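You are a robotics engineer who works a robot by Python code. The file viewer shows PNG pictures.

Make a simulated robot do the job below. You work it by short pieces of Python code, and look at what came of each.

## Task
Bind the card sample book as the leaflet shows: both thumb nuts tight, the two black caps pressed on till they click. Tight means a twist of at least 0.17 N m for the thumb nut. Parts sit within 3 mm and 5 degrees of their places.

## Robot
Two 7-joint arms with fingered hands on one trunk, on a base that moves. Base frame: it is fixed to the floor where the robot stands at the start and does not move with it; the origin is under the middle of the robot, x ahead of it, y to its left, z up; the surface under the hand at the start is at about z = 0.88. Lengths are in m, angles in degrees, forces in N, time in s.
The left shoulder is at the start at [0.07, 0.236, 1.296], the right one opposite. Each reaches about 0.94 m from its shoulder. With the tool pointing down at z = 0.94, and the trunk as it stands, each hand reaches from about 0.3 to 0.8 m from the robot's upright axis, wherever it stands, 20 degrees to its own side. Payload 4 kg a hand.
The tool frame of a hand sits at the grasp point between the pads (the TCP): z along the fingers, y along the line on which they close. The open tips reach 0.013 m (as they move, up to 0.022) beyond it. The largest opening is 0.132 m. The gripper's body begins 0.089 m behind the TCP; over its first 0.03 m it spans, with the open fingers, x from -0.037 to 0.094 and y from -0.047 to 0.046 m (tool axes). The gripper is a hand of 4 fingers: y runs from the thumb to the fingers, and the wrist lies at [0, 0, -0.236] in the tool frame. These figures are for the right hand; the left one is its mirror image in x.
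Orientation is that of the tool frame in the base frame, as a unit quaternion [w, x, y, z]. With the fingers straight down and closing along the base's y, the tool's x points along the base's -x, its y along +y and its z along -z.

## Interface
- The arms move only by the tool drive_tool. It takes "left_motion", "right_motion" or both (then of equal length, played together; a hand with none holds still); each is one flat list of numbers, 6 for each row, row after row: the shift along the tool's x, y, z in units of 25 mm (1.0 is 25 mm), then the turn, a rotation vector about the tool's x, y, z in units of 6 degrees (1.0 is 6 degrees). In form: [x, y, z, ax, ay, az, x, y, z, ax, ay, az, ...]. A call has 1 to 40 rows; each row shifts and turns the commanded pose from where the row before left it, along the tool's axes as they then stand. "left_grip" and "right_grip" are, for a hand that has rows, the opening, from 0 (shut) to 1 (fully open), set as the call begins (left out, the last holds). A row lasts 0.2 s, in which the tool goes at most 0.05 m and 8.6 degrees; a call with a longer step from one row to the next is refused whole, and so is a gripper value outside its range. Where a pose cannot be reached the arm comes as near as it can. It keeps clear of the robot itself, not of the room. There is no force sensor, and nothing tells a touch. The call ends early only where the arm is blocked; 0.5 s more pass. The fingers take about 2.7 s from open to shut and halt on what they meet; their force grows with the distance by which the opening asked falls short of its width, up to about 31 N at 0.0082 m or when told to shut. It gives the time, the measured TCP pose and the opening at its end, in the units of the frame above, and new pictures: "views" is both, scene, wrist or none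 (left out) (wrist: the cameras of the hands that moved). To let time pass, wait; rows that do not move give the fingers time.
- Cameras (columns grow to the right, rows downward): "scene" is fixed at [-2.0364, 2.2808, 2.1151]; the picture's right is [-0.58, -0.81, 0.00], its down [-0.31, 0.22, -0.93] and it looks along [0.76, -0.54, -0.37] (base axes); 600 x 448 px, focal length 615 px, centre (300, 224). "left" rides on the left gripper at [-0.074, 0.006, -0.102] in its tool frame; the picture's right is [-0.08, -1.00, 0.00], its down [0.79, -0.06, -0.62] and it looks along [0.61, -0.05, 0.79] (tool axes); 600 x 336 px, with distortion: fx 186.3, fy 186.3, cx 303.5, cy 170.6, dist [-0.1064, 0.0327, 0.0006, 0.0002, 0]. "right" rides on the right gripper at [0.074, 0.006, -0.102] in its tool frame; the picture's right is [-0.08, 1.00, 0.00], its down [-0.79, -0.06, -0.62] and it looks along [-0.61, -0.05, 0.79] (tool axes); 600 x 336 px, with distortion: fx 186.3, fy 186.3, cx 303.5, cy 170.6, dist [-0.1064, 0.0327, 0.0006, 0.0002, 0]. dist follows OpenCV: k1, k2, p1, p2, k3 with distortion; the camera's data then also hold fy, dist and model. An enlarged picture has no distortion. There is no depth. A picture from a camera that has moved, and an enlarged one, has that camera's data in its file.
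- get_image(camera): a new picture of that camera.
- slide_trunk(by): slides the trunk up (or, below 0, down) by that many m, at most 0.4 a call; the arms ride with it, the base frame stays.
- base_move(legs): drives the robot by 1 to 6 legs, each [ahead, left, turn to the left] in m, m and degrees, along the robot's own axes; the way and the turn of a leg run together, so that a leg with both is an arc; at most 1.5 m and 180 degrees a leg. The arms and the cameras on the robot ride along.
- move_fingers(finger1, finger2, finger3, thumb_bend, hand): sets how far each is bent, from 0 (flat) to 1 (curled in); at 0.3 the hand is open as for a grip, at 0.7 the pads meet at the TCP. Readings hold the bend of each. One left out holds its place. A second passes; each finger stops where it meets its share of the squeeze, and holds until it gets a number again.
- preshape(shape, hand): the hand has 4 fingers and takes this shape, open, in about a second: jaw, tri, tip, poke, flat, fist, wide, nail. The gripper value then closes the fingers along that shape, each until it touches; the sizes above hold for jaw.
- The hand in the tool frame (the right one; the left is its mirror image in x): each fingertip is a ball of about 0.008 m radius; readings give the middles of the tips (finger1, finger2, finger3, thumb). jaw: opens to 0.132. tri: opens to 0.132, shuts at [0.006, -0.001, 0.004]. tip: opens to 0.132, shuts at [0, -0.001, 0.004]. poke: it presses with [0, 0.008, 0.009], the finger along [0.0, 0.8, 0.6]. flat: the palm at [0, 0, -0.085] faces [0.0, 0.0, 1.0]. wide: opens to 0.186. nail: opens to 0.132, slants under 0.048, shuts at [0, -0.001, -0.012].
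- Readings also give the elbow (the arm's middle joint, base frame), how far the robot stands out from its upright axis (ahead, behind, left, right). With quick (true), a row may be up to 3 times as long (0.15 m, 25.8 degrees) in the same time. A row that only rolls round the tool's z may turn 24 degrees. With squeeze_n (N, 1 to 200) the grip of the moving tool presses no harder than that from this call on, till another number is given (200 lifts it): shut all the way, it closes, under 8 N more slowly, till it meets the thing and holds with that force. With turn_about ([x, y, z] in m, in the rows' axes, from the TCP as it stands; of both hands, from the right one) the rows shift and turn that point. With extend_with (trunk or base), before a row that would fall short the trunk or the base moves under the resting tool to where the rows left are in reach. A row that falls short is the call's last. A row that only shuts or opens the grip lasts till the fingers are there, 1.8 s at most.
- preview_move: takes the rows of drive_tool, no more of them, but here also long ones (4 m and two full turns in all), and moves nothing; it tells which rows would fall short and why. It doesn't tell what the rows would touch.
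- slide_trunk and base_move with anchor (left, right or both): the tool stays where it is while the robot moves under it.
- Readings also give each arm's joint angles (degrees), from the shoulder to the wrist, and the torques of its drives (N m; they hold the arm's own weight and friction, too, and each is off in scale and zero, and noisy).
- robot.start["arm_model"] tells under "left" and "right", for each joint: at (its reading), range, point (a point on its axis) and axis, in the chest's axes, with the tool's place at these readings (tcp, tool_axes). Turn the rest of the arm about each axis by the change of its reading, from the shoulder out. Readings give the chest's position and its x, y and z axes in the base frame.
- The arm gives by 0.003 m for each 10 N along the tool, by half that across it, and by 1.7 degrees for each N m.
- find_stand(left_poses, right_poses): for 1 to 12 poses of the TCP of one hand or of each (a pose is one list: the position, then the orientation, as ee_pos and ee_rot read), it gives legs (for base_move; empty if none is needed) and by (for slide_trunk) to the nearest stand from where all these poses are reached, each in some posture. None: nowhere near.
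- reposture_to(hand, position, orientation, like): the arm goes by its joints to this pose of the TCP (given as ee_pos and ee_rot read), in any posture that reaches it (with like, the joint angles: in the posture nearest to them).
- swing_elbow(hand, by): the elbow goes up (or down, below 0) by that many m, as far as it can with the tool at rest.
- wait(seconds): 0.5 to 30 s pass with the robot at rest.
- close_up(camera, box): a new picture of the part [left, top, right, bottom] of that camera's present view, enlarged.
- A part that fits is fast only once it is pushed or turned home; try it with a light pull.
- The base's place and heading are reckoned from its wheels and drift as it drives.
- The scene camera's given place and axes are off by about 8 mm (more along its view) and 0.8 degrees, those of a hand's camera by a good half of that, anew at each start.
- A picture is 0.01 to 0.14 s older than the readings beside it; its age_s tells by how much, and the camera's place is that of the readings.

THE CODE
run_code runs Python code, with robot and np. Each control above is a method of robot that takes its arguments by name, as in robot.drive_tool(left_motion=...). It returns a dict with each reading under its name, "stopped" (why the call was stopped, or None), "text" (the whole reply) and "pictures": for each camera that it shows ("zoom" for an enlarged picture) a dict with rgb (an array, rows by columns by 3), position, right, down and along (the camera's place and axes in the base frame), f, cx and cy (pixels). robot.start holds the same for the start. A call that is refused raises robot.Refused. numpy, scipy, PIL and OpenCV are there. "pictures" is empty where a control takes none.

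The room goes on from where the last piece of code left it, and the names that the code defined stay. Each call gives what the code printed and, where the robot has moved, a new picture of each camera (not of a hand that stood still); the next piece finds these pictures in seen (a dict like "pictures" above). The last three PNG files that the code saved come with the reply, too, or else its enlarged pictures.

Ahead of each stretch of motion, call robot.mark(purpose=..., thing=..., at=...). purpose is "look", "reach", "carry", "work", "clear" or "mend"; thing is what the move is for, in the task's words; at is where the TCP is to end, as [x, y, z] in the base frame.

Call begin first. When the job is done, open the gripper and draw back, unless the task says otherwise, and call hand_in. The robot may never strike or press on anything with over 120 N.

Request:
begin()

```text
The code runs in /workdir/runs/start0.
time: 0.0
left_ee_pos: [0.4019, 0.0892, 1.2105]
left_ee_rot: [0.0, 0.0, 1.0, -0.001]
left_gripper_width: 0.1317
left_shape: jaw
left_bend: [0.3, 0.3, 0.3, 0.3]
left_fingertips: [[-0.0234, 0.0736, 0.0052], [-0.0003, 0.0736, 0.0047], [0.023, 0.0741, 0.0047], [0.0, -0.0757, 0.004]]
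left_joint angles: [136.4, 27.4, -100.5, 119.1, -79.5, 41.2, -88.3]
left_joint torques: [13.8, -1.33, 5.7, -4.56, 0.08, 0.04, -0.14]
left_elbow: [0.2969, 0.3673, 1.5268]
right_ee_pos: [0.463, -0.3175, 1.1177]
right_ee_rot: [0.0, 0.0, 1.0, 0.001]
right_gripper_width: 0.132
right_shape: jaw
right_bend: [0.3, 0.3, 0.3, 0.3]
right_fingertips: [[0.023, 0.0744, 0.0046], [0.0005, 0.0742, 0.0052], [-0.0232, 0.0738, 0.0053], [0.0001, -0.0752, 0.0042]]
right_joint angles: [-31.9, 132.5, 37.4, 117.6, -69.7, 29.2, 58.0]
right_joint torques: [13.09, 8.26, 8.42, -4.44, 0.17, 0.12, -0.07]
right_elbow: [0.2235, -0.4779, 1.4915]
trunk travel left (down, up): [-0.775, 0.165]
robot x, y, heading: [-0.0004, -0.0004, -0.0]
stands out: [0.516, 0.288, 0.434, 0.564]
chest position: [0.0048, -0.0004, 1.2948]
chest axes: [[1.0, 0.0, -0.003], [0.0, 1.0, 0.0007], [0.003, -0.0007, 1.0]]
at 0 s; pictures: scene, right, left
```

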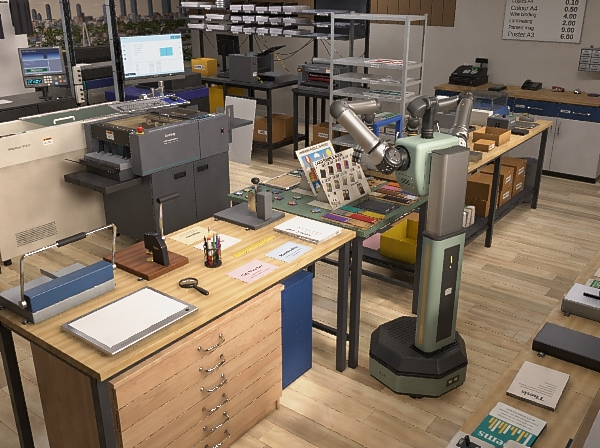

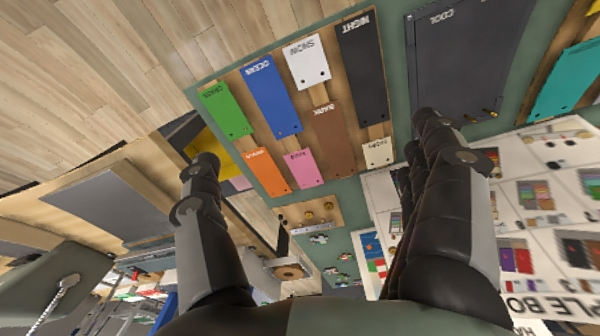

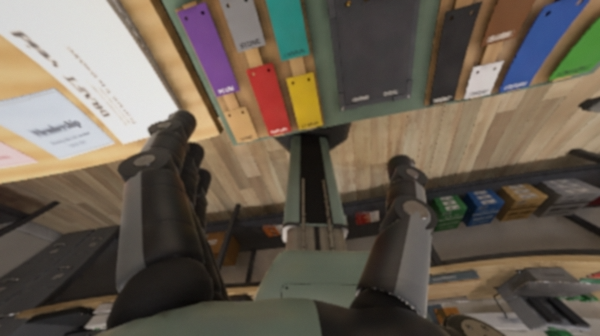

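```python
from PIL import Image
import cv2
print(robot.start.keys())
print(robot.start['arm_model'])
for k,p in robot.start['pictures'].items():
    print(k,{a:b for a,b in p.items() if a!='rgb'})
r=robot.close_up(camera='scene',box=[285,130,385,215])
r=robot.close_up(camera='scene',box=[225,150,435,250])
r=robot.close_up(camera='right',box=[350,90,600,336])
```

```text
dict_keys(['stopped', 'text', 'time', 'left_ee_pos', 'left_ee_rot', 'left_gripper_width', 'left_shape', 'left_bend', 'left_fingertips', 'left_joint angles', 'left_joint torques', 'left_elbow', 'right_ee_pos', 'right_ee_rot', 'right_gripper_width', 'right_shape', 'right_bend', 'right_fingertips', 'right_joint angles', 'right_joint torques', 'right_elbow', 'trunk travel left (down, up)', 'robot x, y, heading', 'stands out', 'chest position', 'chest axes', 'pictures', 'arm_model'])
{'left': {'at': [136.43, 27.39, -100.52, 119.09, -79.53, 41.22, -88.25], 'range': [[-66.0, 170.0], [-23.0, 147.0], [-147.0, 147.0], [2.0, 144.0], [-84.0, 84.0], [-115.0, 115.0], [-172.0, 172.0]], 'point': [[0.0661, 0.1632, 0.0004], [0.0661, 0.2365, 0.0003], [0.1297, 0.2845, 0.0675], [0.2919, 0.369, 0.2307], [0.3409, 0.0919, 0.2136], [0.3929, 0.0903, 0.1548], [0.3932, 0.0903, 0.0998]], 'axis': [[0.0, -1.0, 0.0007], [-0.7266, 0.0005, 0.687], [-0.61, -0.4605, -0.6448], [0.6567, 0.1616, -0.7366], [-0.7486, 0.0218, -0.6626], [0.0298, 0.9996, -0.0007], [-0.0049, 0.0009, 1.0]], 'slides': [False, False, False, False, False, False, False], 'tcp': [0.3941, 0.0901, -0.0816], 'tool_axes': [[-1.0, -0.0007, -0.0049], [-0.0007, 1.0, -0.0009], [0.0049, -0.0009, -1.0]]}, 'right': {'at': [-31.89, 132.49, 37.42, 117.63, -69.75, 29.22, 58.0], 'range': [[-66.0, 170.0], [-23.0, 147.0], [-147.0, 147.0], [2.0, 144.0], [-84.0, 84.0], [-115.0, 115.0], [-172.0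, 172.0]], 'point': [[0.0661, -0.1613, 0.0006], [0.0661, -0.2345, 0.0007], [0.1031, -0.3113, 0.0606], [0.2181, -0.4776, 0.1993], [0.4212, -0.2945, 0.1309], [0.4541, -0.3149, 0.0626], [0.4544, -0.3149, 0.0076]], 'axis': [[0.0, -1.0, 0.0007], [-0.8506, 0.0004, 0.5258], [0.3552, -0.7369, 0.5752], [-0.209, 0.5371, 0.8172], [0.7372, -0.4625, 0.4925], [0.5304, 0.8477, 0.0021], [0.0053, -0.0008, -1.0]], 'slides': [False, False, False, False, False, False, False], 'tcp': [0.4553, -0.3151, -0.1738], 'tool_axes': [[-1.0, 0.0005, -0.0053], [0.0005, 1.0, -0.0008], [0.0053, -0.0008, -1.0]]}}
scene {'position': array([-2.0364,  2.2808,  2.1151]), 'right': array([-0.5802, -0.8144,  0.    ]), 'down': array([-0.3051,  0.2174, -0.9272]), 'along': array([ 0.7551, -0.538 , -0.3746]), 'f': 615.4, 'cx': 300.0, 'cy': 224.0, 'age_s': 0.047}
right {'position': array([ 0.3893, -0.3098,  1.2202]), 'right': array([7.910e-02, 9.969e-01, 7.000e-04]), 'down': array([ 0.7853, -0.0627,  0.6159]), 'along': array([ 0.6141, -0.0481, -0.7878]), 'f': 186.3, 'cx': 303.5, 'cy': 170.6, 'fy': 186.3, 'dist': array([-0.1064,  0.0327,  0.0006,  0.0002,  0.    ]), 'model': 'radial', 'age_s': 0.026}
left {'position': array([0.4747, 0.0948, 1.3118]), 'right': array([ 0.0769, -0.997 , -0.001 ]), 'down': array([-0.784 , -0.0611,  0.6178]), 'along': array([-0.616 , -0.0467, -0.7864]), 'f': 186.3, 'cx': 303.5, 'cy': 170.6, 'fy': 186.3, 'dist': array([-0.1064,  0.0327,  0.0006,  0.0002,  0.    ]), 'model': 'radial', 'age_s': 0.025}
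at 0 s; pictures: 002_zoom.png, 003_zoom.png, 004_zoom.png
```

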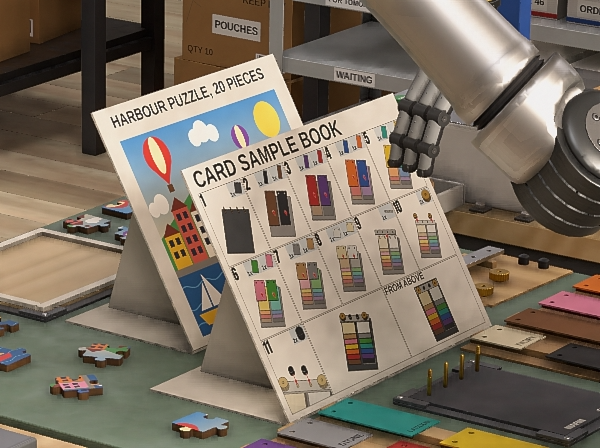

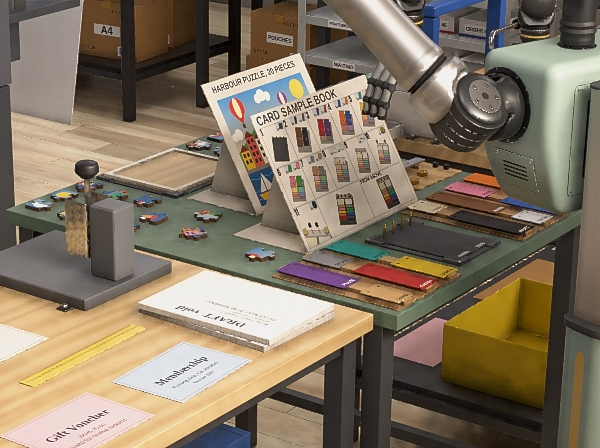

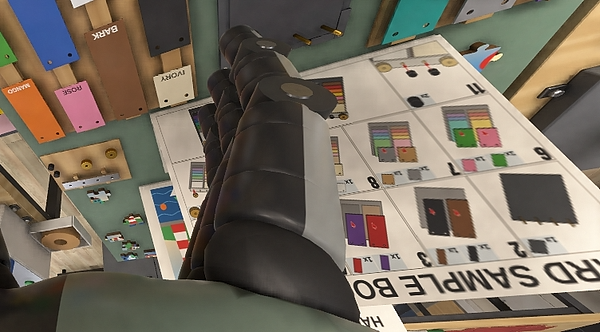

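```python
def save(rgb,name,rot=0,scale=1):
    im=Image.fromarray(np.asarray(rgb).astype(np.uint8))
    if rot: im=im.rotate(rot,expand=True,resample=Image.BICUBIC)
    if scale!=1: im=im.resize((int(im.width*scale),int(im.height*scale)),Image.LANCZOS)
    im.save(name)
def zoom(cam,box,name=None,rot=0,scale=1):
    r=robot.close_up(camera=cam,box=[float(b) for b in box])
    p=r['pictures']['zoom']
    if name: save(p['rgb'],name,rot,scale)
    return p
p=zoom('right',[480,170,600,290],'a.png',180,2)
print({a:b for a,b in p.items() if a!='rgb'},p['rgb'].shape)
p=zoom('right',[470,100,600,200],'b.png',180,2)
p=zoom('scene',[305,140,375,210],'c.png',0,2)
```

```text
{'position': array([ 0.3893, -0.3098,  1.2202]), 'right': array([7.910e-02, 9.969e-01, 7.000e-04]), 'down': array([ 0.7853, -0.0627,  0.6159]), 'along': array([ 0.6141, -0.0481, -0.7878]), 'f': 470.8, 'cx': -332.9, 'cy': 2.4, 'age_s': 0.026} (332, 600, 3)
at 0 s; pictures: a.png, b.png, c.png
```

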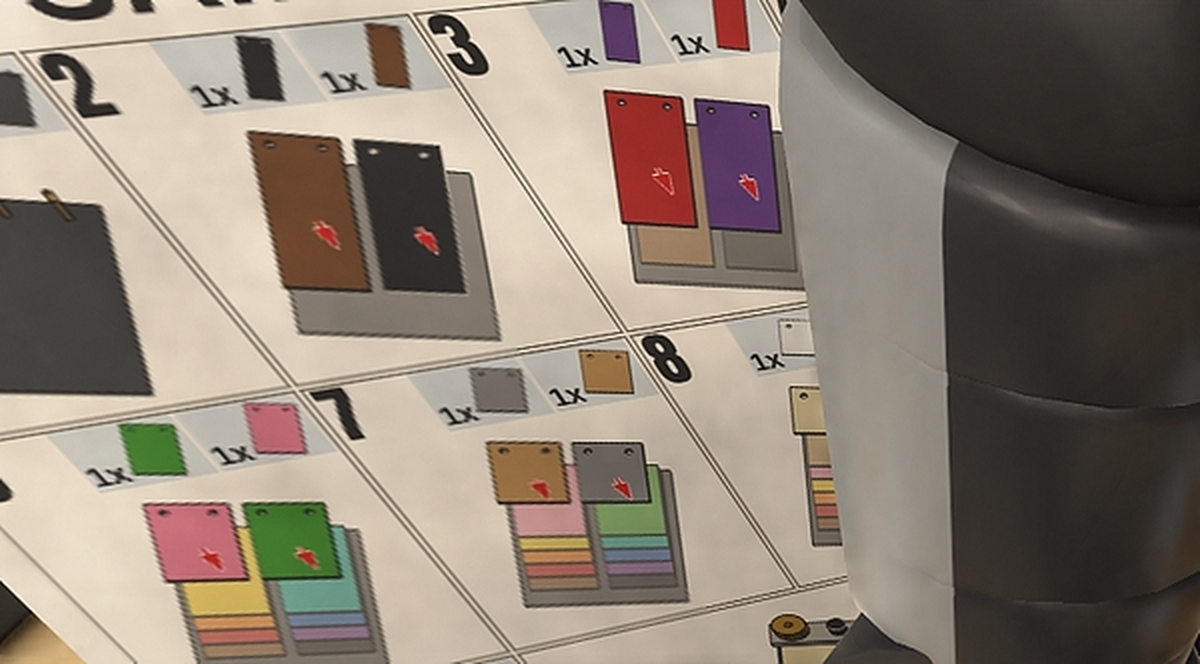

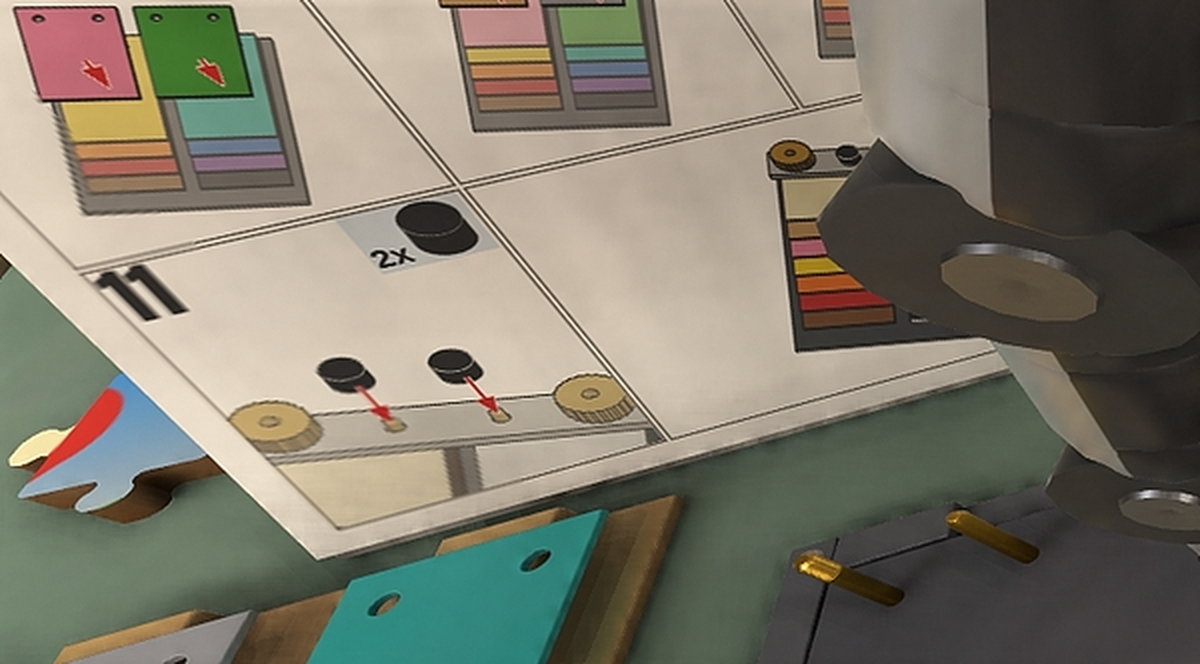

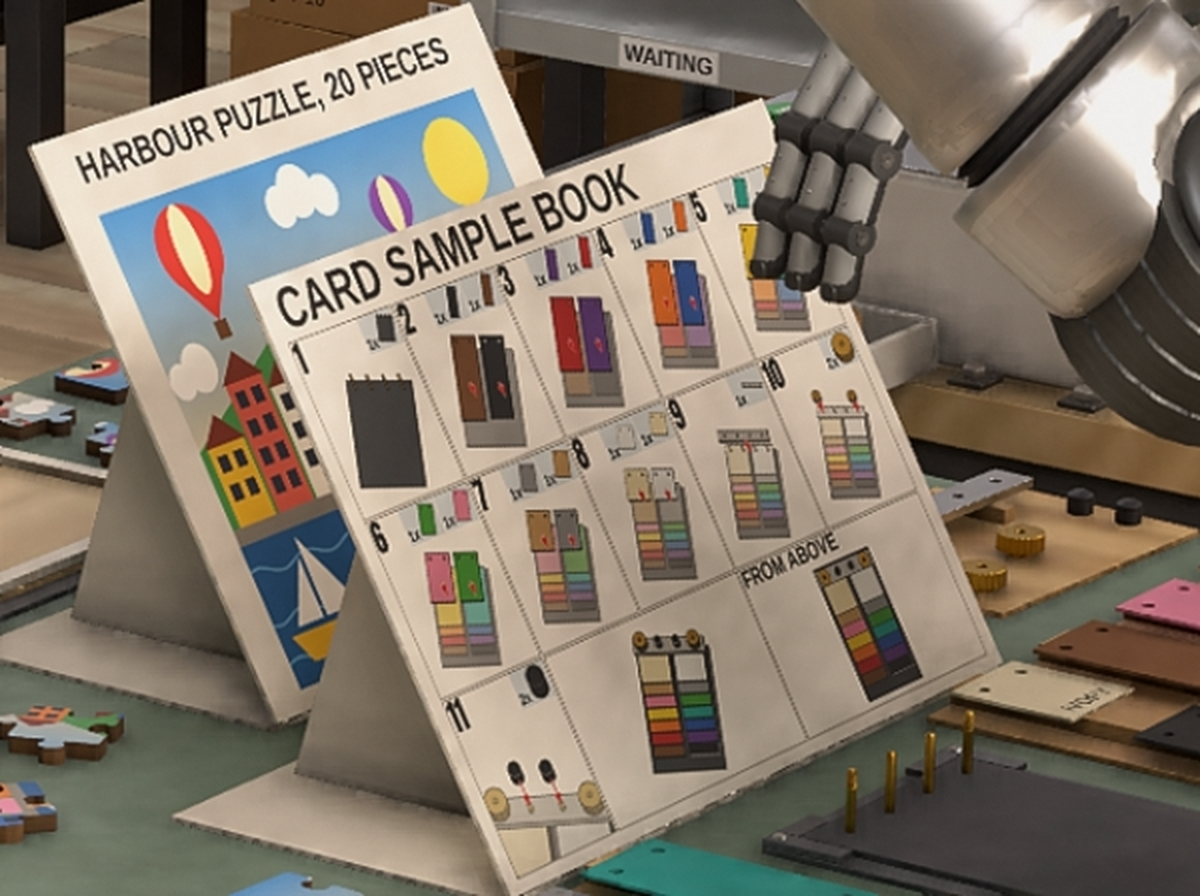

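```python
p=zoom('right',[170,0,410,210],'a.png',180,2)
p=zoom('left',[160,0,440,160],'b.png',0,2)
p=zoom('right',[265,185,365,250],'c.png',180,2)
```

```text
at 0 s; pictures: a.png, b.png, c.png
```

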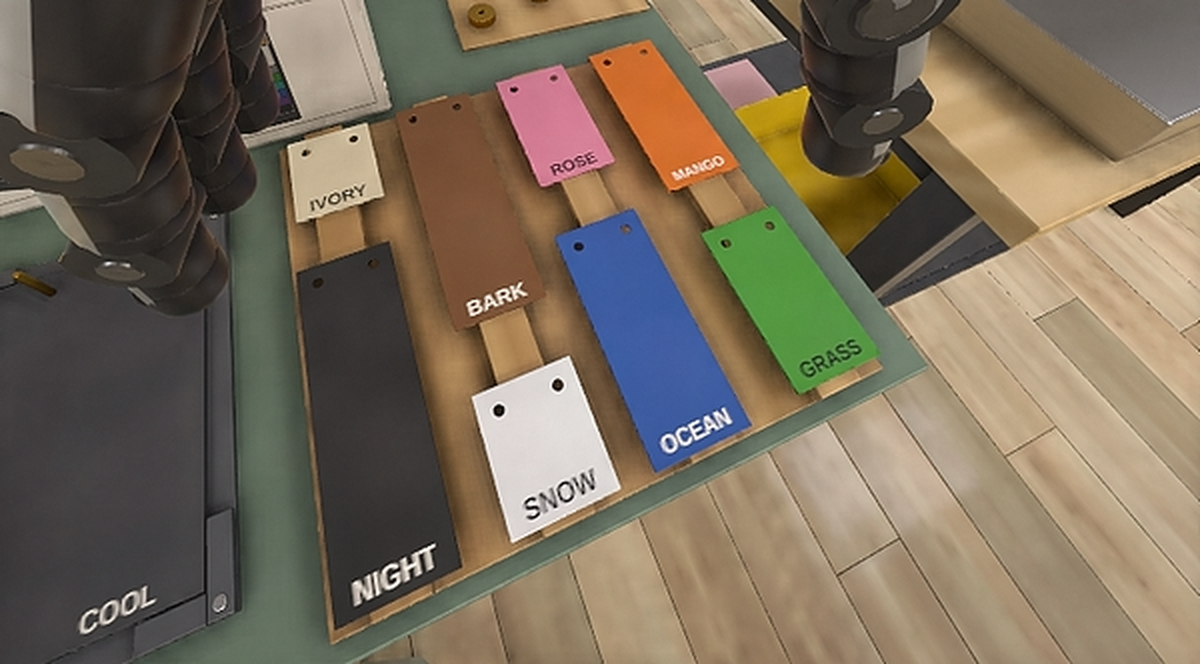

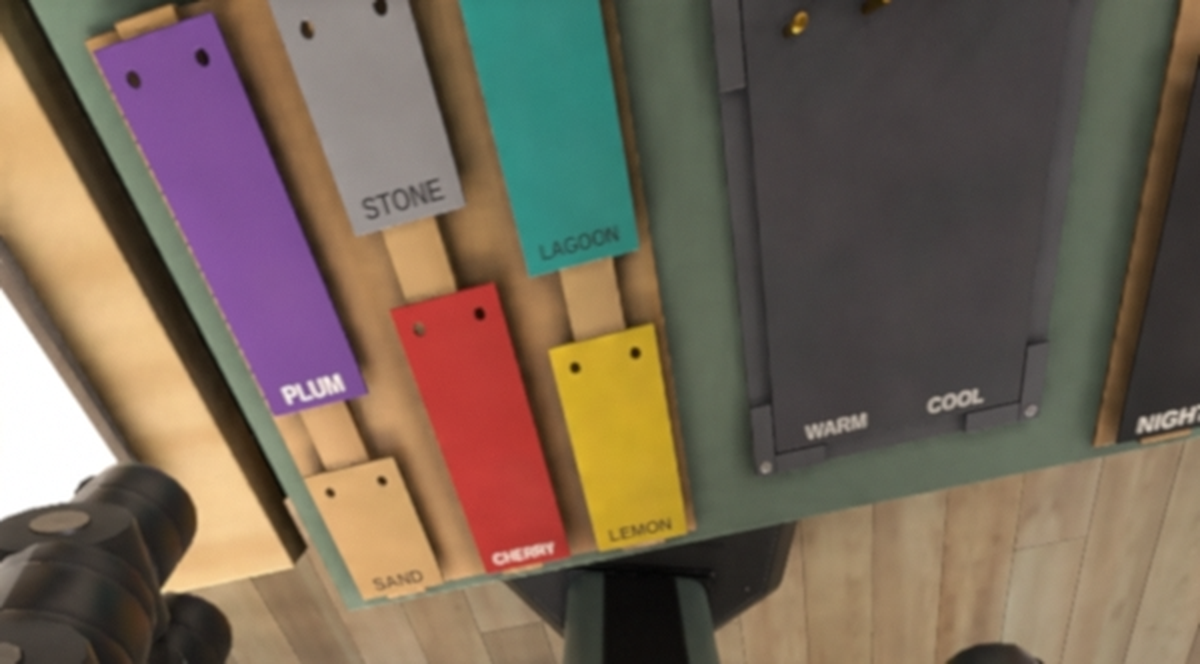

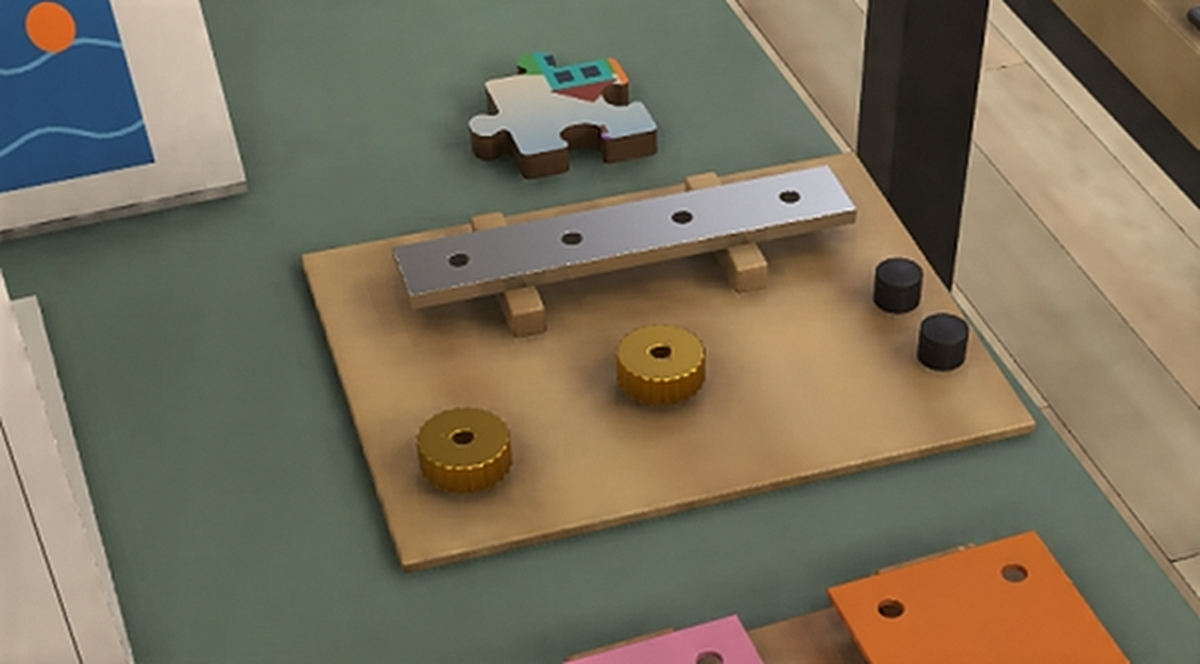

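```python
p=zoom('scene',[315,190,395,240],'a.png',0,2)
p=zoom('scene',[355,175,425,225],'b.png',0,2)
p=zoom('right',[395,0,600,140],'c.png',180,2)
```

```text
at 0 s; pictures: a.png, b.png, c.png
```

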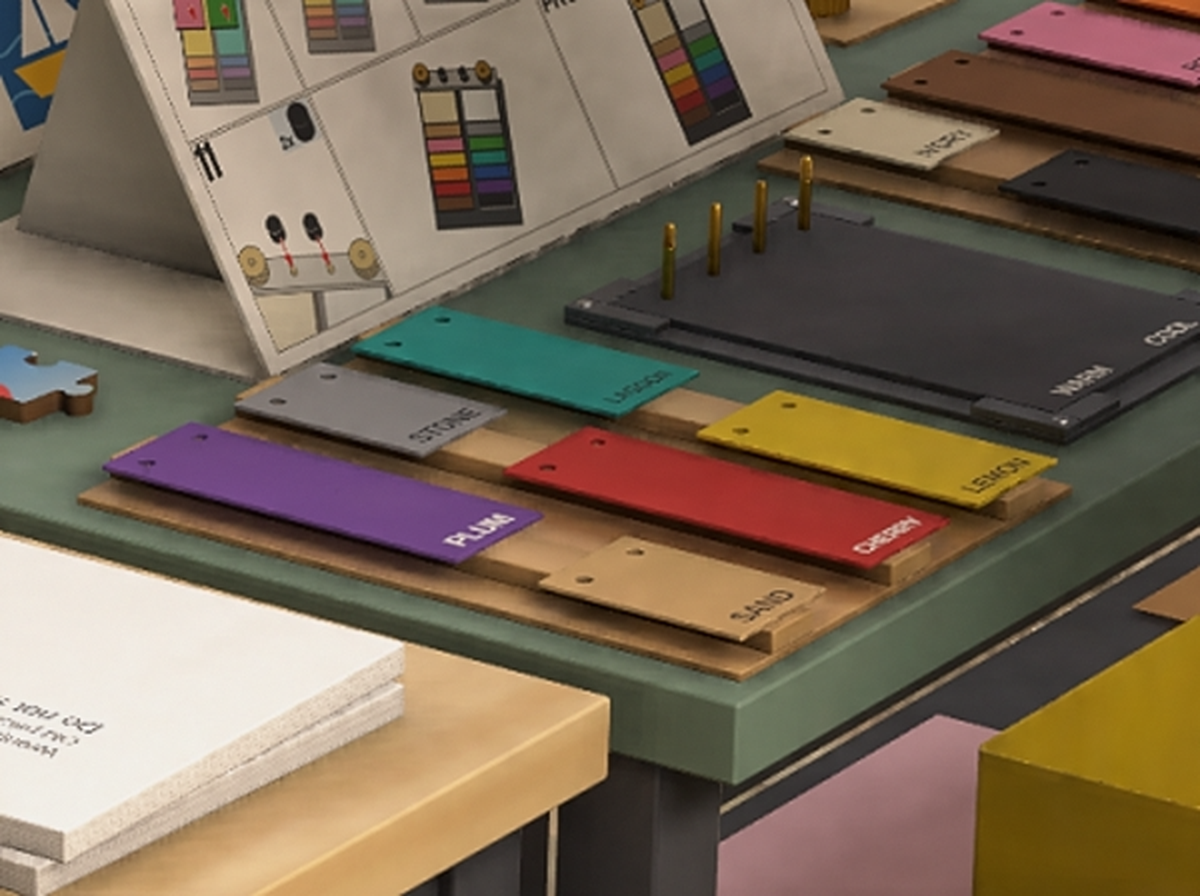

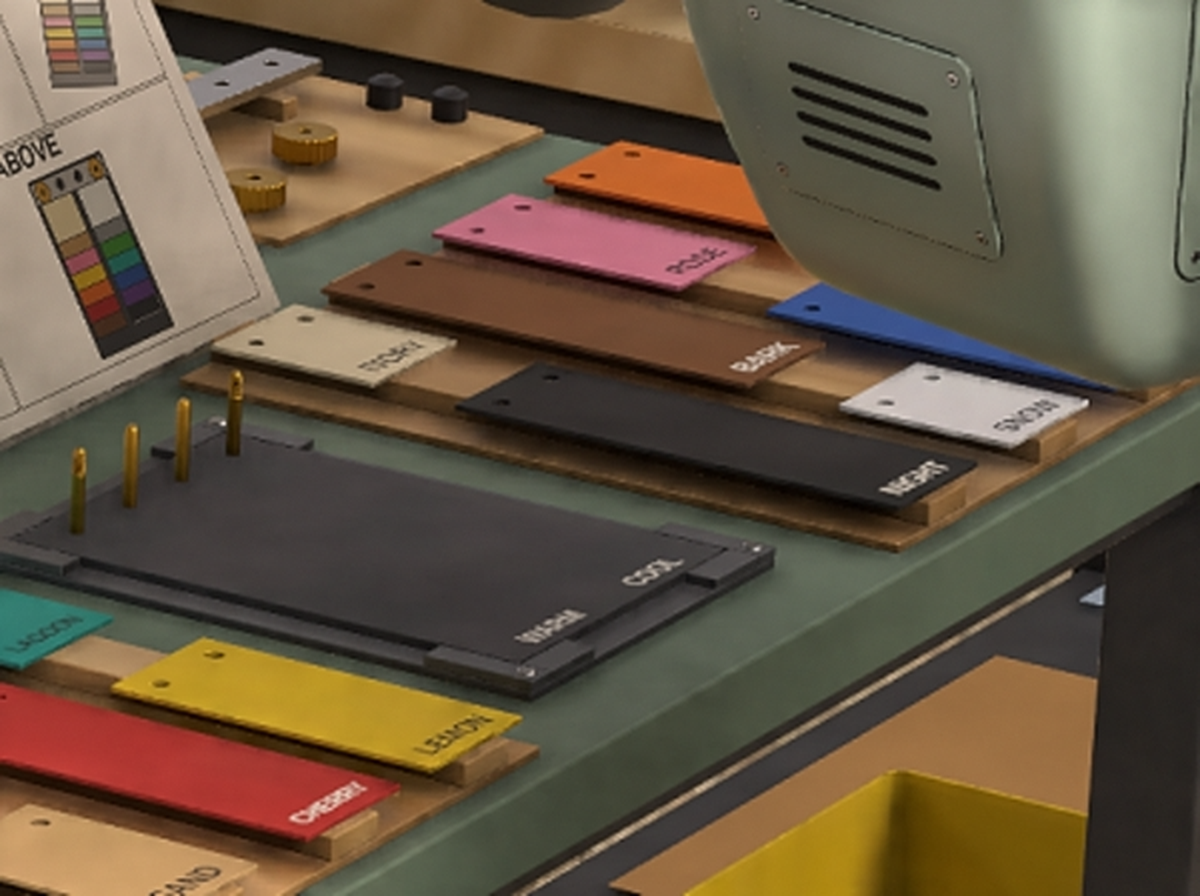

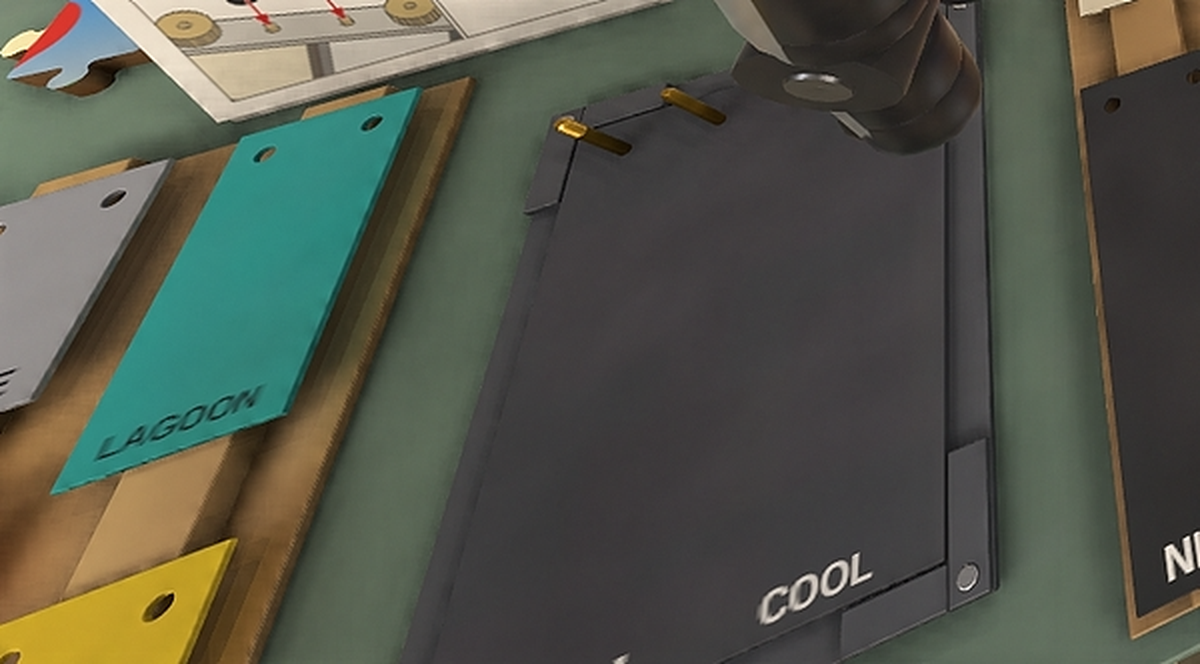

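```python
from scipy.spatial.transform import Rotation as Rot
import pickle,time
def camR(p): return np.array([p['right'],p['down'],p['along']],float)
def proj(p,X):
    X=np.asarray(X,float); c=(X-np.asarray(p['position']))@camR(p).T
    x=c[...,0]/c[...,2]; y=c[...,1]/c[...,2]
    if 'dist' in p and p.get('dist') is not None:
        k1,k2,p1,p2,k3=p['dist']; r2=x*x+y*y; d=1+k1*r2+k2*r2*r2+k3*r2**3
        x,y=x*d+2*p1*x*y+p2*(r2+2*x*x), y*d+p1*(r2+2*y*y)+2*p2*x*y
    return np.stack([p['f']*x+p['cx'],p['f']*y+p['cy']],-1)
def ray(p,uv):
    uv=np.asarray(uv,float)
    x=(uv[...,0]-p['cx'])/p['f']; y=(uv[...,1]-p['cy'])/p['f']
    if 'dist' in p and p.get('dist') is not None:
        k1,k2,p1,p2,k3=p['dist']; xd,yd=x.copy(),y.copy()
        for i in range(50):
            r2=x*x+y*y; d=1+k1*r2+k2*r2*r2+k3*r2**3
            x,y=(xd-(2*p1*x*y+p2*(r2+2*x*x)))/d,(yd-(p1*(r2+2*y*y)+2*p2*x*y))/d
    d=np.stack([x,y,np.ones_like(x)],-1)@camR(p)
    return d/np.linalg.norm(d,axis=-1,keepdims=True)
def hit(p,uv,z):
    d=ray(p,uv); o=np.asarray(p['position']); t=(z-o[2])/d[...,2]
    return o+d*t[...,None]
def tri(obs):
    A=np.zeros((3,3));b=np.zeros(3)
    for p,uv in obs:
        d=ray(p,uv);M=np.eye(3)-np.outer(d,d);A+=M;b+=M@np.asarray(p['position'])
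    X=np.linalg.solve(A,b)
    res=[np.linalg.norm(np.cross(X-np.asarray(p['position']),ray(p,uv))) for p,uv in obs]
    return X,res
def tiles(cam,box,w=100,h=56,ov=0.12):
    l,t,r,b=box; out=[]
    nx=max(1,int(np.ceil((r-l-w*ov)/(w*(1-ov))))); ny=max(1,int(np.ceil((b-t-h*ov)/(h*(1-ov)))))
    for yy in np.linspace(t,max(t,b-h),ny):
        for xx in np.linspace(l,max(l,r-w),nx):
            out.append(zoom(cam,[round(xx),round(yy),round(xx)+w,round(yy)+h]))
    return out
def ortho(ps,x0,x1,y0,y1,z,res=0.0004):
    # picture up = +x, picture left = +y
    xs=np.arange(x1,x0,-res); ys=np.arange(y1,y0,-res)
    X=np.stack(list(np.meshgrid(xs,ys,indexing='ij'))+[np.full((len(xs),len(ys)),z)],-1)
    img=np.zeros(X.shape[:2]+(3,),np.uint8); best=np.full(X.shape[:2],-1.0)
    for p in ps:
        uv=proj(p,X); H,W=p['rgb'].shape[:2]
        m=np.minimum(np.minimum(uv[...,0],W-1-uv[...,0]),np.minimum(uv[...,1],H-1-uv[...,1]))
        front=((X-np.asarray(p['position']))@np.asarray(p['along']))>0.01
        k=(m>best)&(m>=0)&front
        if not k.any(): continue
        w=cv2.remap(np.ascontiguousarray(p['rgb']).astype(np.uint8),(uv[...,0]-0.5).astype(np.float32),(uv[...,1]-0.5).astype(np.float32),cv2.INTER_LINEAR)
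        img[k]=w[k]; best[k]=m[k]
    return img
def grid(img,x0,x1,y0,y1,res,step=0.05):
    im=img.copy()
    for x in np.arange(np.ceil(x0/step)*step,x1,step):
        r=int(round((x1-x)/res)); cv2.line(im,(0,r),(14,r),(0,255,255),1); cv2.putText(im,'%.3f'%x,(16,r+4),0,0.4,(0,255,255),1)
        for y in np.arange(np.ceil(y0/step)*step,y1,step):
            c=int(round((y1-y)/res)); cv2.drawMarker(im,(c,r),(0,255,255),cv2.MARKER_CROSS,7,1)
    for y in np.arange(np.ceil(y0/step)*step,y1,step):
        c=int(round((y1-y)/res)); cv2.line(im,(c,0),(c,14),(0,255,255),1); cv2.putText(im,'%.3f'%y,(c-18,26),0,0.4,(0,255,255),1)
    return im
t0=time.time()
R0=tiles('right',[175,0,600,255]); print(len(R0),time.time()-t0)
L0=tiles('left',[165,0,600,150]); print(len(L0),time.time()-t0)
B=(0.28,0.86,-0.56,0.26)
save(grid(ortho(R0,*B,0.895,0.0007),*B,0.0007),'a.png')
save(grid(ortho(L0,*B,0.895,0.0007),*B,0.0007),'b.png')
```

```text
30 14.550158023834229
15 21.234461307525635
at 0 s; pictures: a.png, b.png
```

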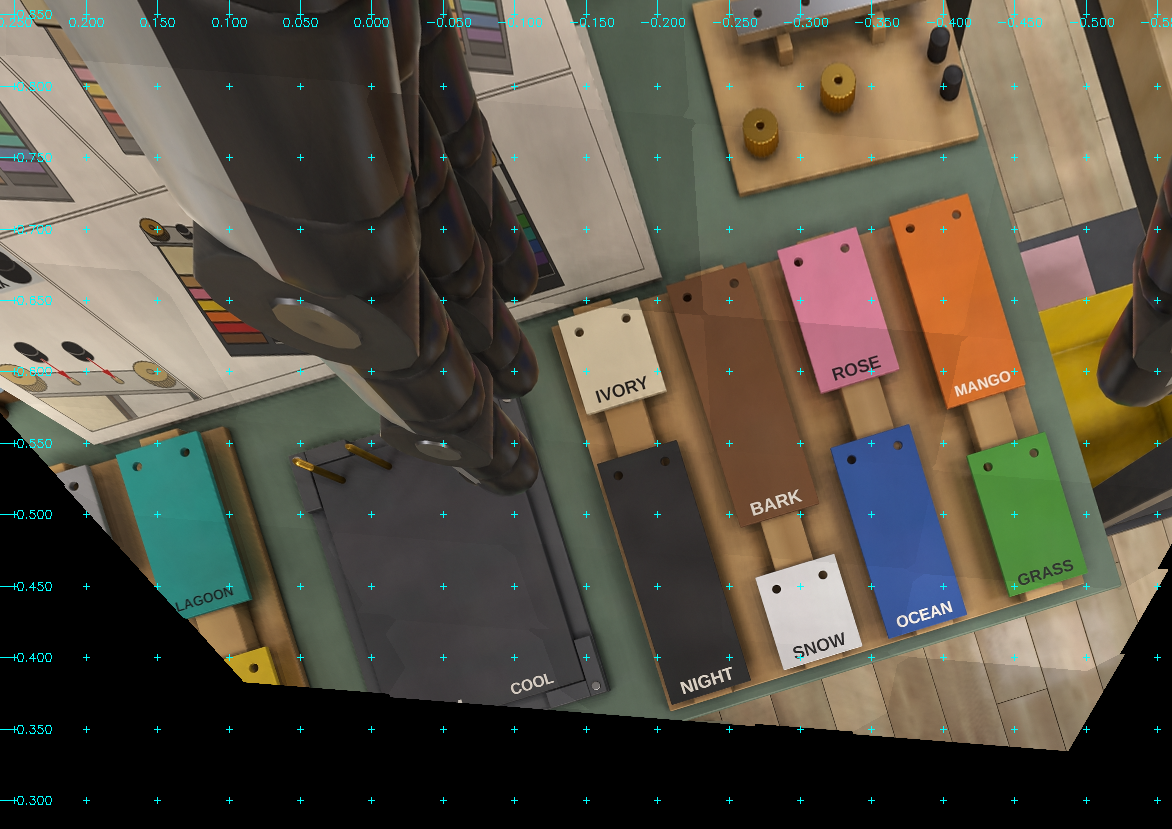

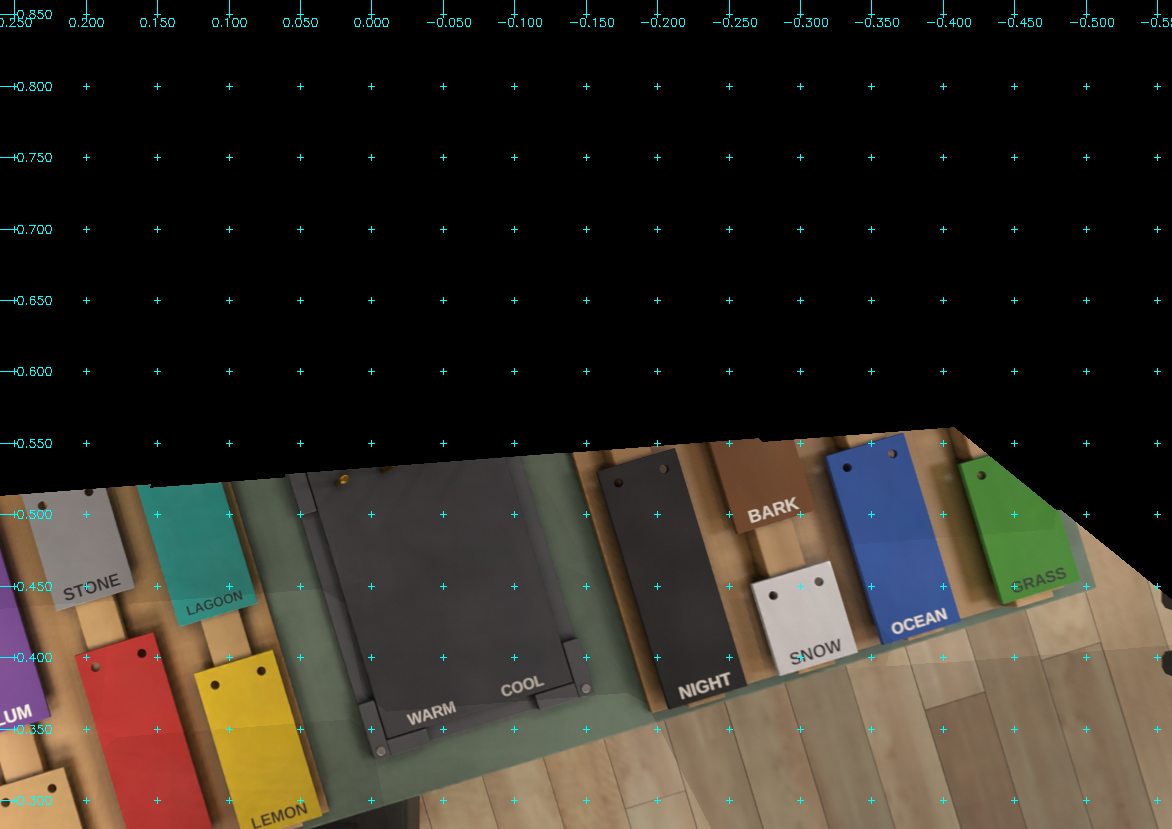

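```python
from scipy.optimize import least_squares
from scipy.ndimage import map_coordinates, gaussian_filter
def patch(ps,c,z,half=0.008,res=0.0001):
    B=(c[0]-half,c[0]+half-1e-9,c[1]-half,c[1]+half-1e-9)
    # use a single tile: the one where the point is most central
    best=None
    for p in ps:
        uv=proj(p,[c[0],c[1],z]);H,W=p['rgb'].shape[:2]
        m=min(uv[0],W-uv[0],uv[1],H-uv[1])
        if best is None or m>best[0]: best=(m,p)
    return ortho([best[1]]+([] if best[0]>40 else ps),*B,z,res),B,best[1]
def fit_hole(ps,c,z,r0=0.0033,res=0.0001,half=0.009):
    img,B,p=patch(ps,c,z,half,res)
    f=gaussian_filter(img.astype(float),(1,1,0)); n=img.shape[0]
    col=np.median(f.reshape(-1,3),0)
    D=np.linalg.norm(f-col,axis=2)/ (np.linalg.norm(col)+20)
    R=r0/res
    yy,xx=np.mgrid[-int(R*1.5):int(R*1.5)+1,-int(R*1.5):int(R*1.5)+1]; rr=np.hypot(xx,yy)
    K=(rr<R)/np.sum(rr<R)-((rr>R*1.1)&(rr<R*1.5))/np.sum((rr>R*1.1)&(rr<R*1.5))
    S=cv2.filter2D(np.minimum(D,0.35),-1,K); m=int(R*1.2); S[:m]=S[-m:]=-9; S[:,:m]=S[:,-m:]=-9
    cy,cx=np.unravel_index(S.argmax(),S.shape); cy=float(cy);cx=float(cx); r=R
    for it in range(3):
        pts=[]
        for a in np.linspace(0,2*np.pi,72,endpoint=False):
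            rs=np.arange(r*1.45,r*0.6,-0.25)
            prof=np.stack([map_coordinates(f[...,k],[cy+rs*np.sin(a),cx+rs*np.cos(a)],order=1) for k in range(3)],1)
            d=np.linalg.norm(prof-prof[:12].mean(0),axis=1)
            g=np.gradient(d); 
            k=np.argmax(g>0.6*g.max())
            while k+1<len(g) and g[k+1]>g[k]: k+=1
            pts.append([cx+rs[k]*np.cos(a),cy+rs[k]*np.sin(a)])
        pts=np.array(pts)
        s=least_squares(lambda q:np.hypot(pts[:,0]-q[0],pts[:,1]-q[1])-q[2],[cx,cy,r],loss='cauchy',f_scale=1.0)
        cx,cy,r=s.x; r=min(max(r,0.7*R),1.3*R)
    X=np.array([B[1]-cy*res,B[3]-cx*res,z])
    vis=img.copy(); cv2.circle(vis,(int(cx*16),int(cy*16)),int(r*16),(0,255,0),1,cv2.LINE_AA,4)
    return X,2*r*res,np.median(np.abs(s.fun))*res,vis,p
def px(c,r): return (0.86-r*0.0007,0.26-c*0.0007)
hR={'NIGHT':[(618,475),(665,461)],'IVORY':[(579,332),(626,318)],'BARK':[(687,297),(734,283)],'ROSE':[(798,262),(845,248)],'MANGO':[(910,229),(957,214)],
    'SNOW':[(776,589),(823,575)],'OCEAN':[(851,460),(898,446)],'GRASS':[(988,467),(1034,453)],'LAGOON':[(137,467),(185,452)],'LEMON':[None,(253,668)],'STONE':[None,(74,486)]}
hL={'NIGHT':[(618,482),(663,468)],'SNOW':[(773,595),(819,581)],'OCEAN':[(847,467),(892,454)],'GRASS':[(981,475),None],'LEMON':[(215,685),(261,671)],'CHERRY':[(95,667),(142,653)],'STONE':[(42,505),(89,491)],'SAND':[(6,802),(52,788)]}
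OBS=[]  # (camera, view id, feature, direction in the camera's frame, nominal position, nominal axes)
def add_obs(cam,vid,name,p,X):
    d=camR(p)@(np.asarray(X)-np.asarray(p['position'])); d/=np.linalg.norm(d)
    OBS.append(dict(cam=cam,vid=vid,name=name,d=d,o=np.array(p['position'],float),R=camR(p)))
def sheet(vs,n=8):
    vs=[cv2.resize(v,(150,150)) for v in vs]
    while len(vs)%n: vs.append(np.zeros_like(vs[0]))
    return np.vstack([np.hstack(vs[i:i+n]) for i in range(0,len(vs),n)])
vs=[];H0={}
for cam,ps,hh in (('right',R0,hR),('left',L0,hL)):
    for nm,l in hh.items():
        for i,q in enumerate(l):
            if q is None: continue
            X,d,e,v,p=fit_hole(ps,px(*q),0.895); vs.append(v); H0[cam,nm,i]=X
            add_obs(cam,cam+'0',nm+str(i),p,X)
            print(cam,nm,i,X.round(4),round(d*1000,2),round(e*1000,2), (np.linalg.norm(X-H0[cam,nm,0]).round(4), np.degrees(np.arctan2((X-H0[cam,nm,0])[0],-(X-H0[cam,nm,0])[1])).round(1)) if i==1 and (cam,nm,0) in H0 else '')
save(sheet(vs),'a.png')
B=(0.2,0.56,0.0,0.4)
save(grid(ortho(L0,*B,0.895,0.0005),*B,0.0005),'b.png')
```

```text
right NIGHT 0 [ 0.5274 -0.1724  0.895 ] 6.61 0.05 
right NIGHT 1 [ 0.5374 -0.2052  0.895 ] 6.71 0.05 (np.float64(0.0343), np.float64(16.9))
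right IVORY 0 [ 0.6278 -0.1451  0.895 ] 6.55 0.07 
right IVORY 1 [ 0.6377 -0.1778  0.895 ] 6.54 0.06 (np.float64(0.0342), np.float64(16.8))
right BARK 0 [ 0.6522 -0.2207  0.895 ] 6.49 0.05 
right BARK 1 [ 0.6621 -0.2535  0.895 ] 6.61 0.06 (np.float64(0.0342), np.float64(16.7))
right ROSE 0 [ 0.677  -0.2986  0.895 ] 6.45 0.05 
right ROSE 1 [ 0.6867 -0.3311  0.895 ] 6.49 0.06 (np.float64(0.034), np.float64(16.6))
right MANGO 0 [ 0.7005 -0.3769  0.895 ] 6.38 0.05 
right MANGO 1 [ 0.7102 -0.4092  0.895 ] 6.4 0.05 (np.float64(0.0338), np.float64(16.6))
right SNOW 0 [ 0.4479 -0.2833  0.895 ] 6.08 0.03 
right SNOW 1 [ 0.4579 -0.3157  0.895 ] 6.16 0.04 (np.float64(0.034), np.float64(17.1))
right OCEAN 0 [ 0.5388 -0.3358  0.895 ] 6.39 0.05 
right OCEAN 1 [ 0.5486 -0.3682  0.895 ] 6.55 0.03 (np.float64(0.0338), np.float64(16.9))
right GRASS 0 [ 0.5335 -0.4313  0.895 ] 6.39 0.04 
right GRASS 1 [ 0.5434 -0.4636  0.895 ] 6.43 0.05 (np.float64(0.0337), np.float64(16.9))
right LAGOON 0 [0.5338 0.1643 0.895 ] 6.65 0.07 
right LAGOON 1 [0.5438 0.131  0.895 ] 6.57 0.04 (np.float64(0.0348), np.float64(16.8))
right LEMON 1 [0.3927 0.0828 0.895 ] 6.6 0.04 
right STONE 1 [0.52   0.2087 0.895 ] 6.73 0.07 
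left NIGHT 0 [ 0.5224 -0.1726  0.895 ] 6.25 0.05 
left NIGHT 1 [ 0.5321 -0.2046  0.895 ] 6.44 0.12 (np.float64(0.0335), np.float64(16.9))
left SNOW 0 [ 0.4435 -0.2811  0.895 ] 6.15 0.08 
left SNOW 1 [ 0.4532 -0.3129  0.895 ] 6.21 0.06 (np.float64(0.0334), np.float64(17.0))
left OCEAN 0 [ 0.533  -0.3328  0.895 ] 6.13 0.05 
left OCEAN 1 [ 0.5427 -0.3645  0.895 ] 6.32 0.07 (np.float64(0.0332), np.float64(17.0))
left GRASS 0 [ 0.5276 -0.4267  0.895 ] 6.21 0.06 
left LEMON 0 [0.3807 0.1098 0.895 ] 6.08 0.04 
left LEMON 1 [0.3906 0.0774 0.895 ] 6.08 0.04 (np.float64(0.0339), np.float64(16.9))
left CHERRY 0 [0.3932 0.1934 0.895 ] 6.5 0.05 
left CHERRY 1 [0.403 0.161 0.895] 6.17 0.04 (np.float64(0.0338), np.float64(16.7))
left STONE 0 [0.5063 0.2306 0.895 ] 6.27 0.09 
left STONE 1 [0.5161 0.1981 0.895 ] 6.05 0.08 (np.float64(0.034), np.float64(16.8))
left SAND 0 [0.2985 0.2565 0.895 ] 6.21 0.07 
left SAND 1 [0.3084 0.2239 0.895 ] 6.15 0.06 (np.float64(0.034), np.float64(16.9))
at 0 s; pictures: a.png, b.png
```

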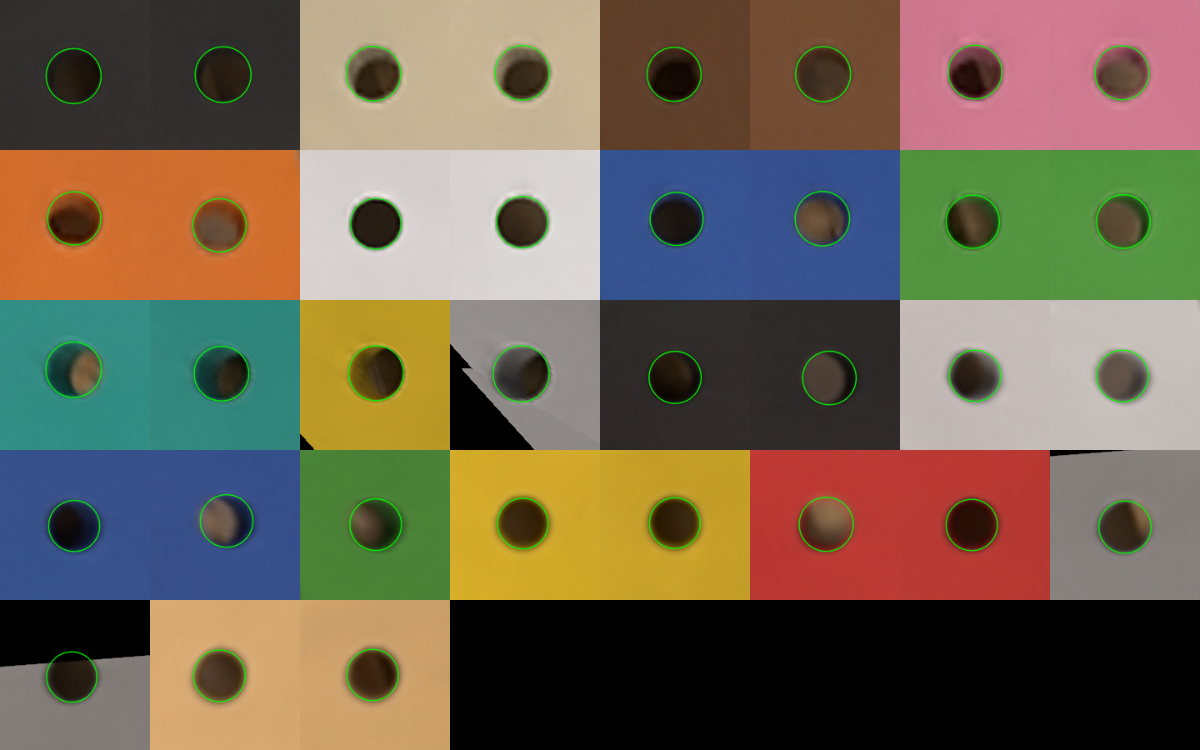

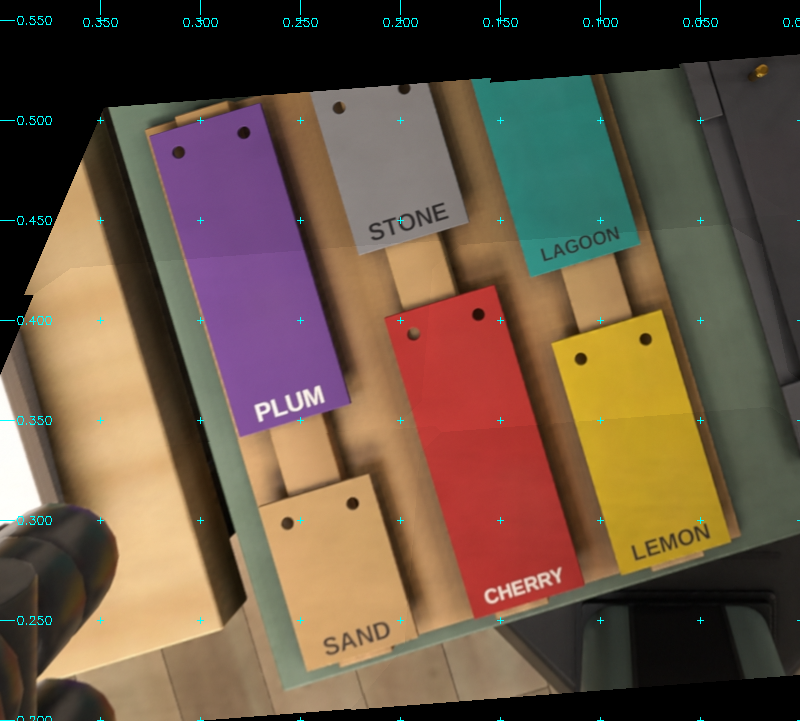

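```python
YAW=16.85
U=np.array([np.cos(np.radians(YAW)),np.sin(np.radians(YAW)),0]); V=np.array([-U[1],U[0],0]); Z=np.array([0,0,1.])
def uvz(X): X=np.asarray(X); return np.stack([X@U,X@V,X[...,2]],-1)
def xyz(u,v,z): return u*U+v*V+z*Z
def orthoT(ps,u0,u1,v0,v1,z,res=0.0004):
    T=np.array([U,V,Z]); qs=[]
    for p in ps:
        q=dict(p)
        for k in ('position','right','down','along'): q[k]=T@np.asarray(p[k])
        qs.append(q)
    return ortho(qs,u0,u1,v0,v1,z,res)
B=(0.28,0.80,-0.62,-0.1)
save(grid(orthoT(R0,*B,0.895,0.0005),*B,0.0005),'a.png')
p=zoom('scene',[320,85,480,205],'b.png',0,2)
S1=zoom('scene',[305,140,405,215]); save(S1['rgb'],'c.png',0,2)
```

```text
at 0 s; pictures: a.png, b.png, c.png
```

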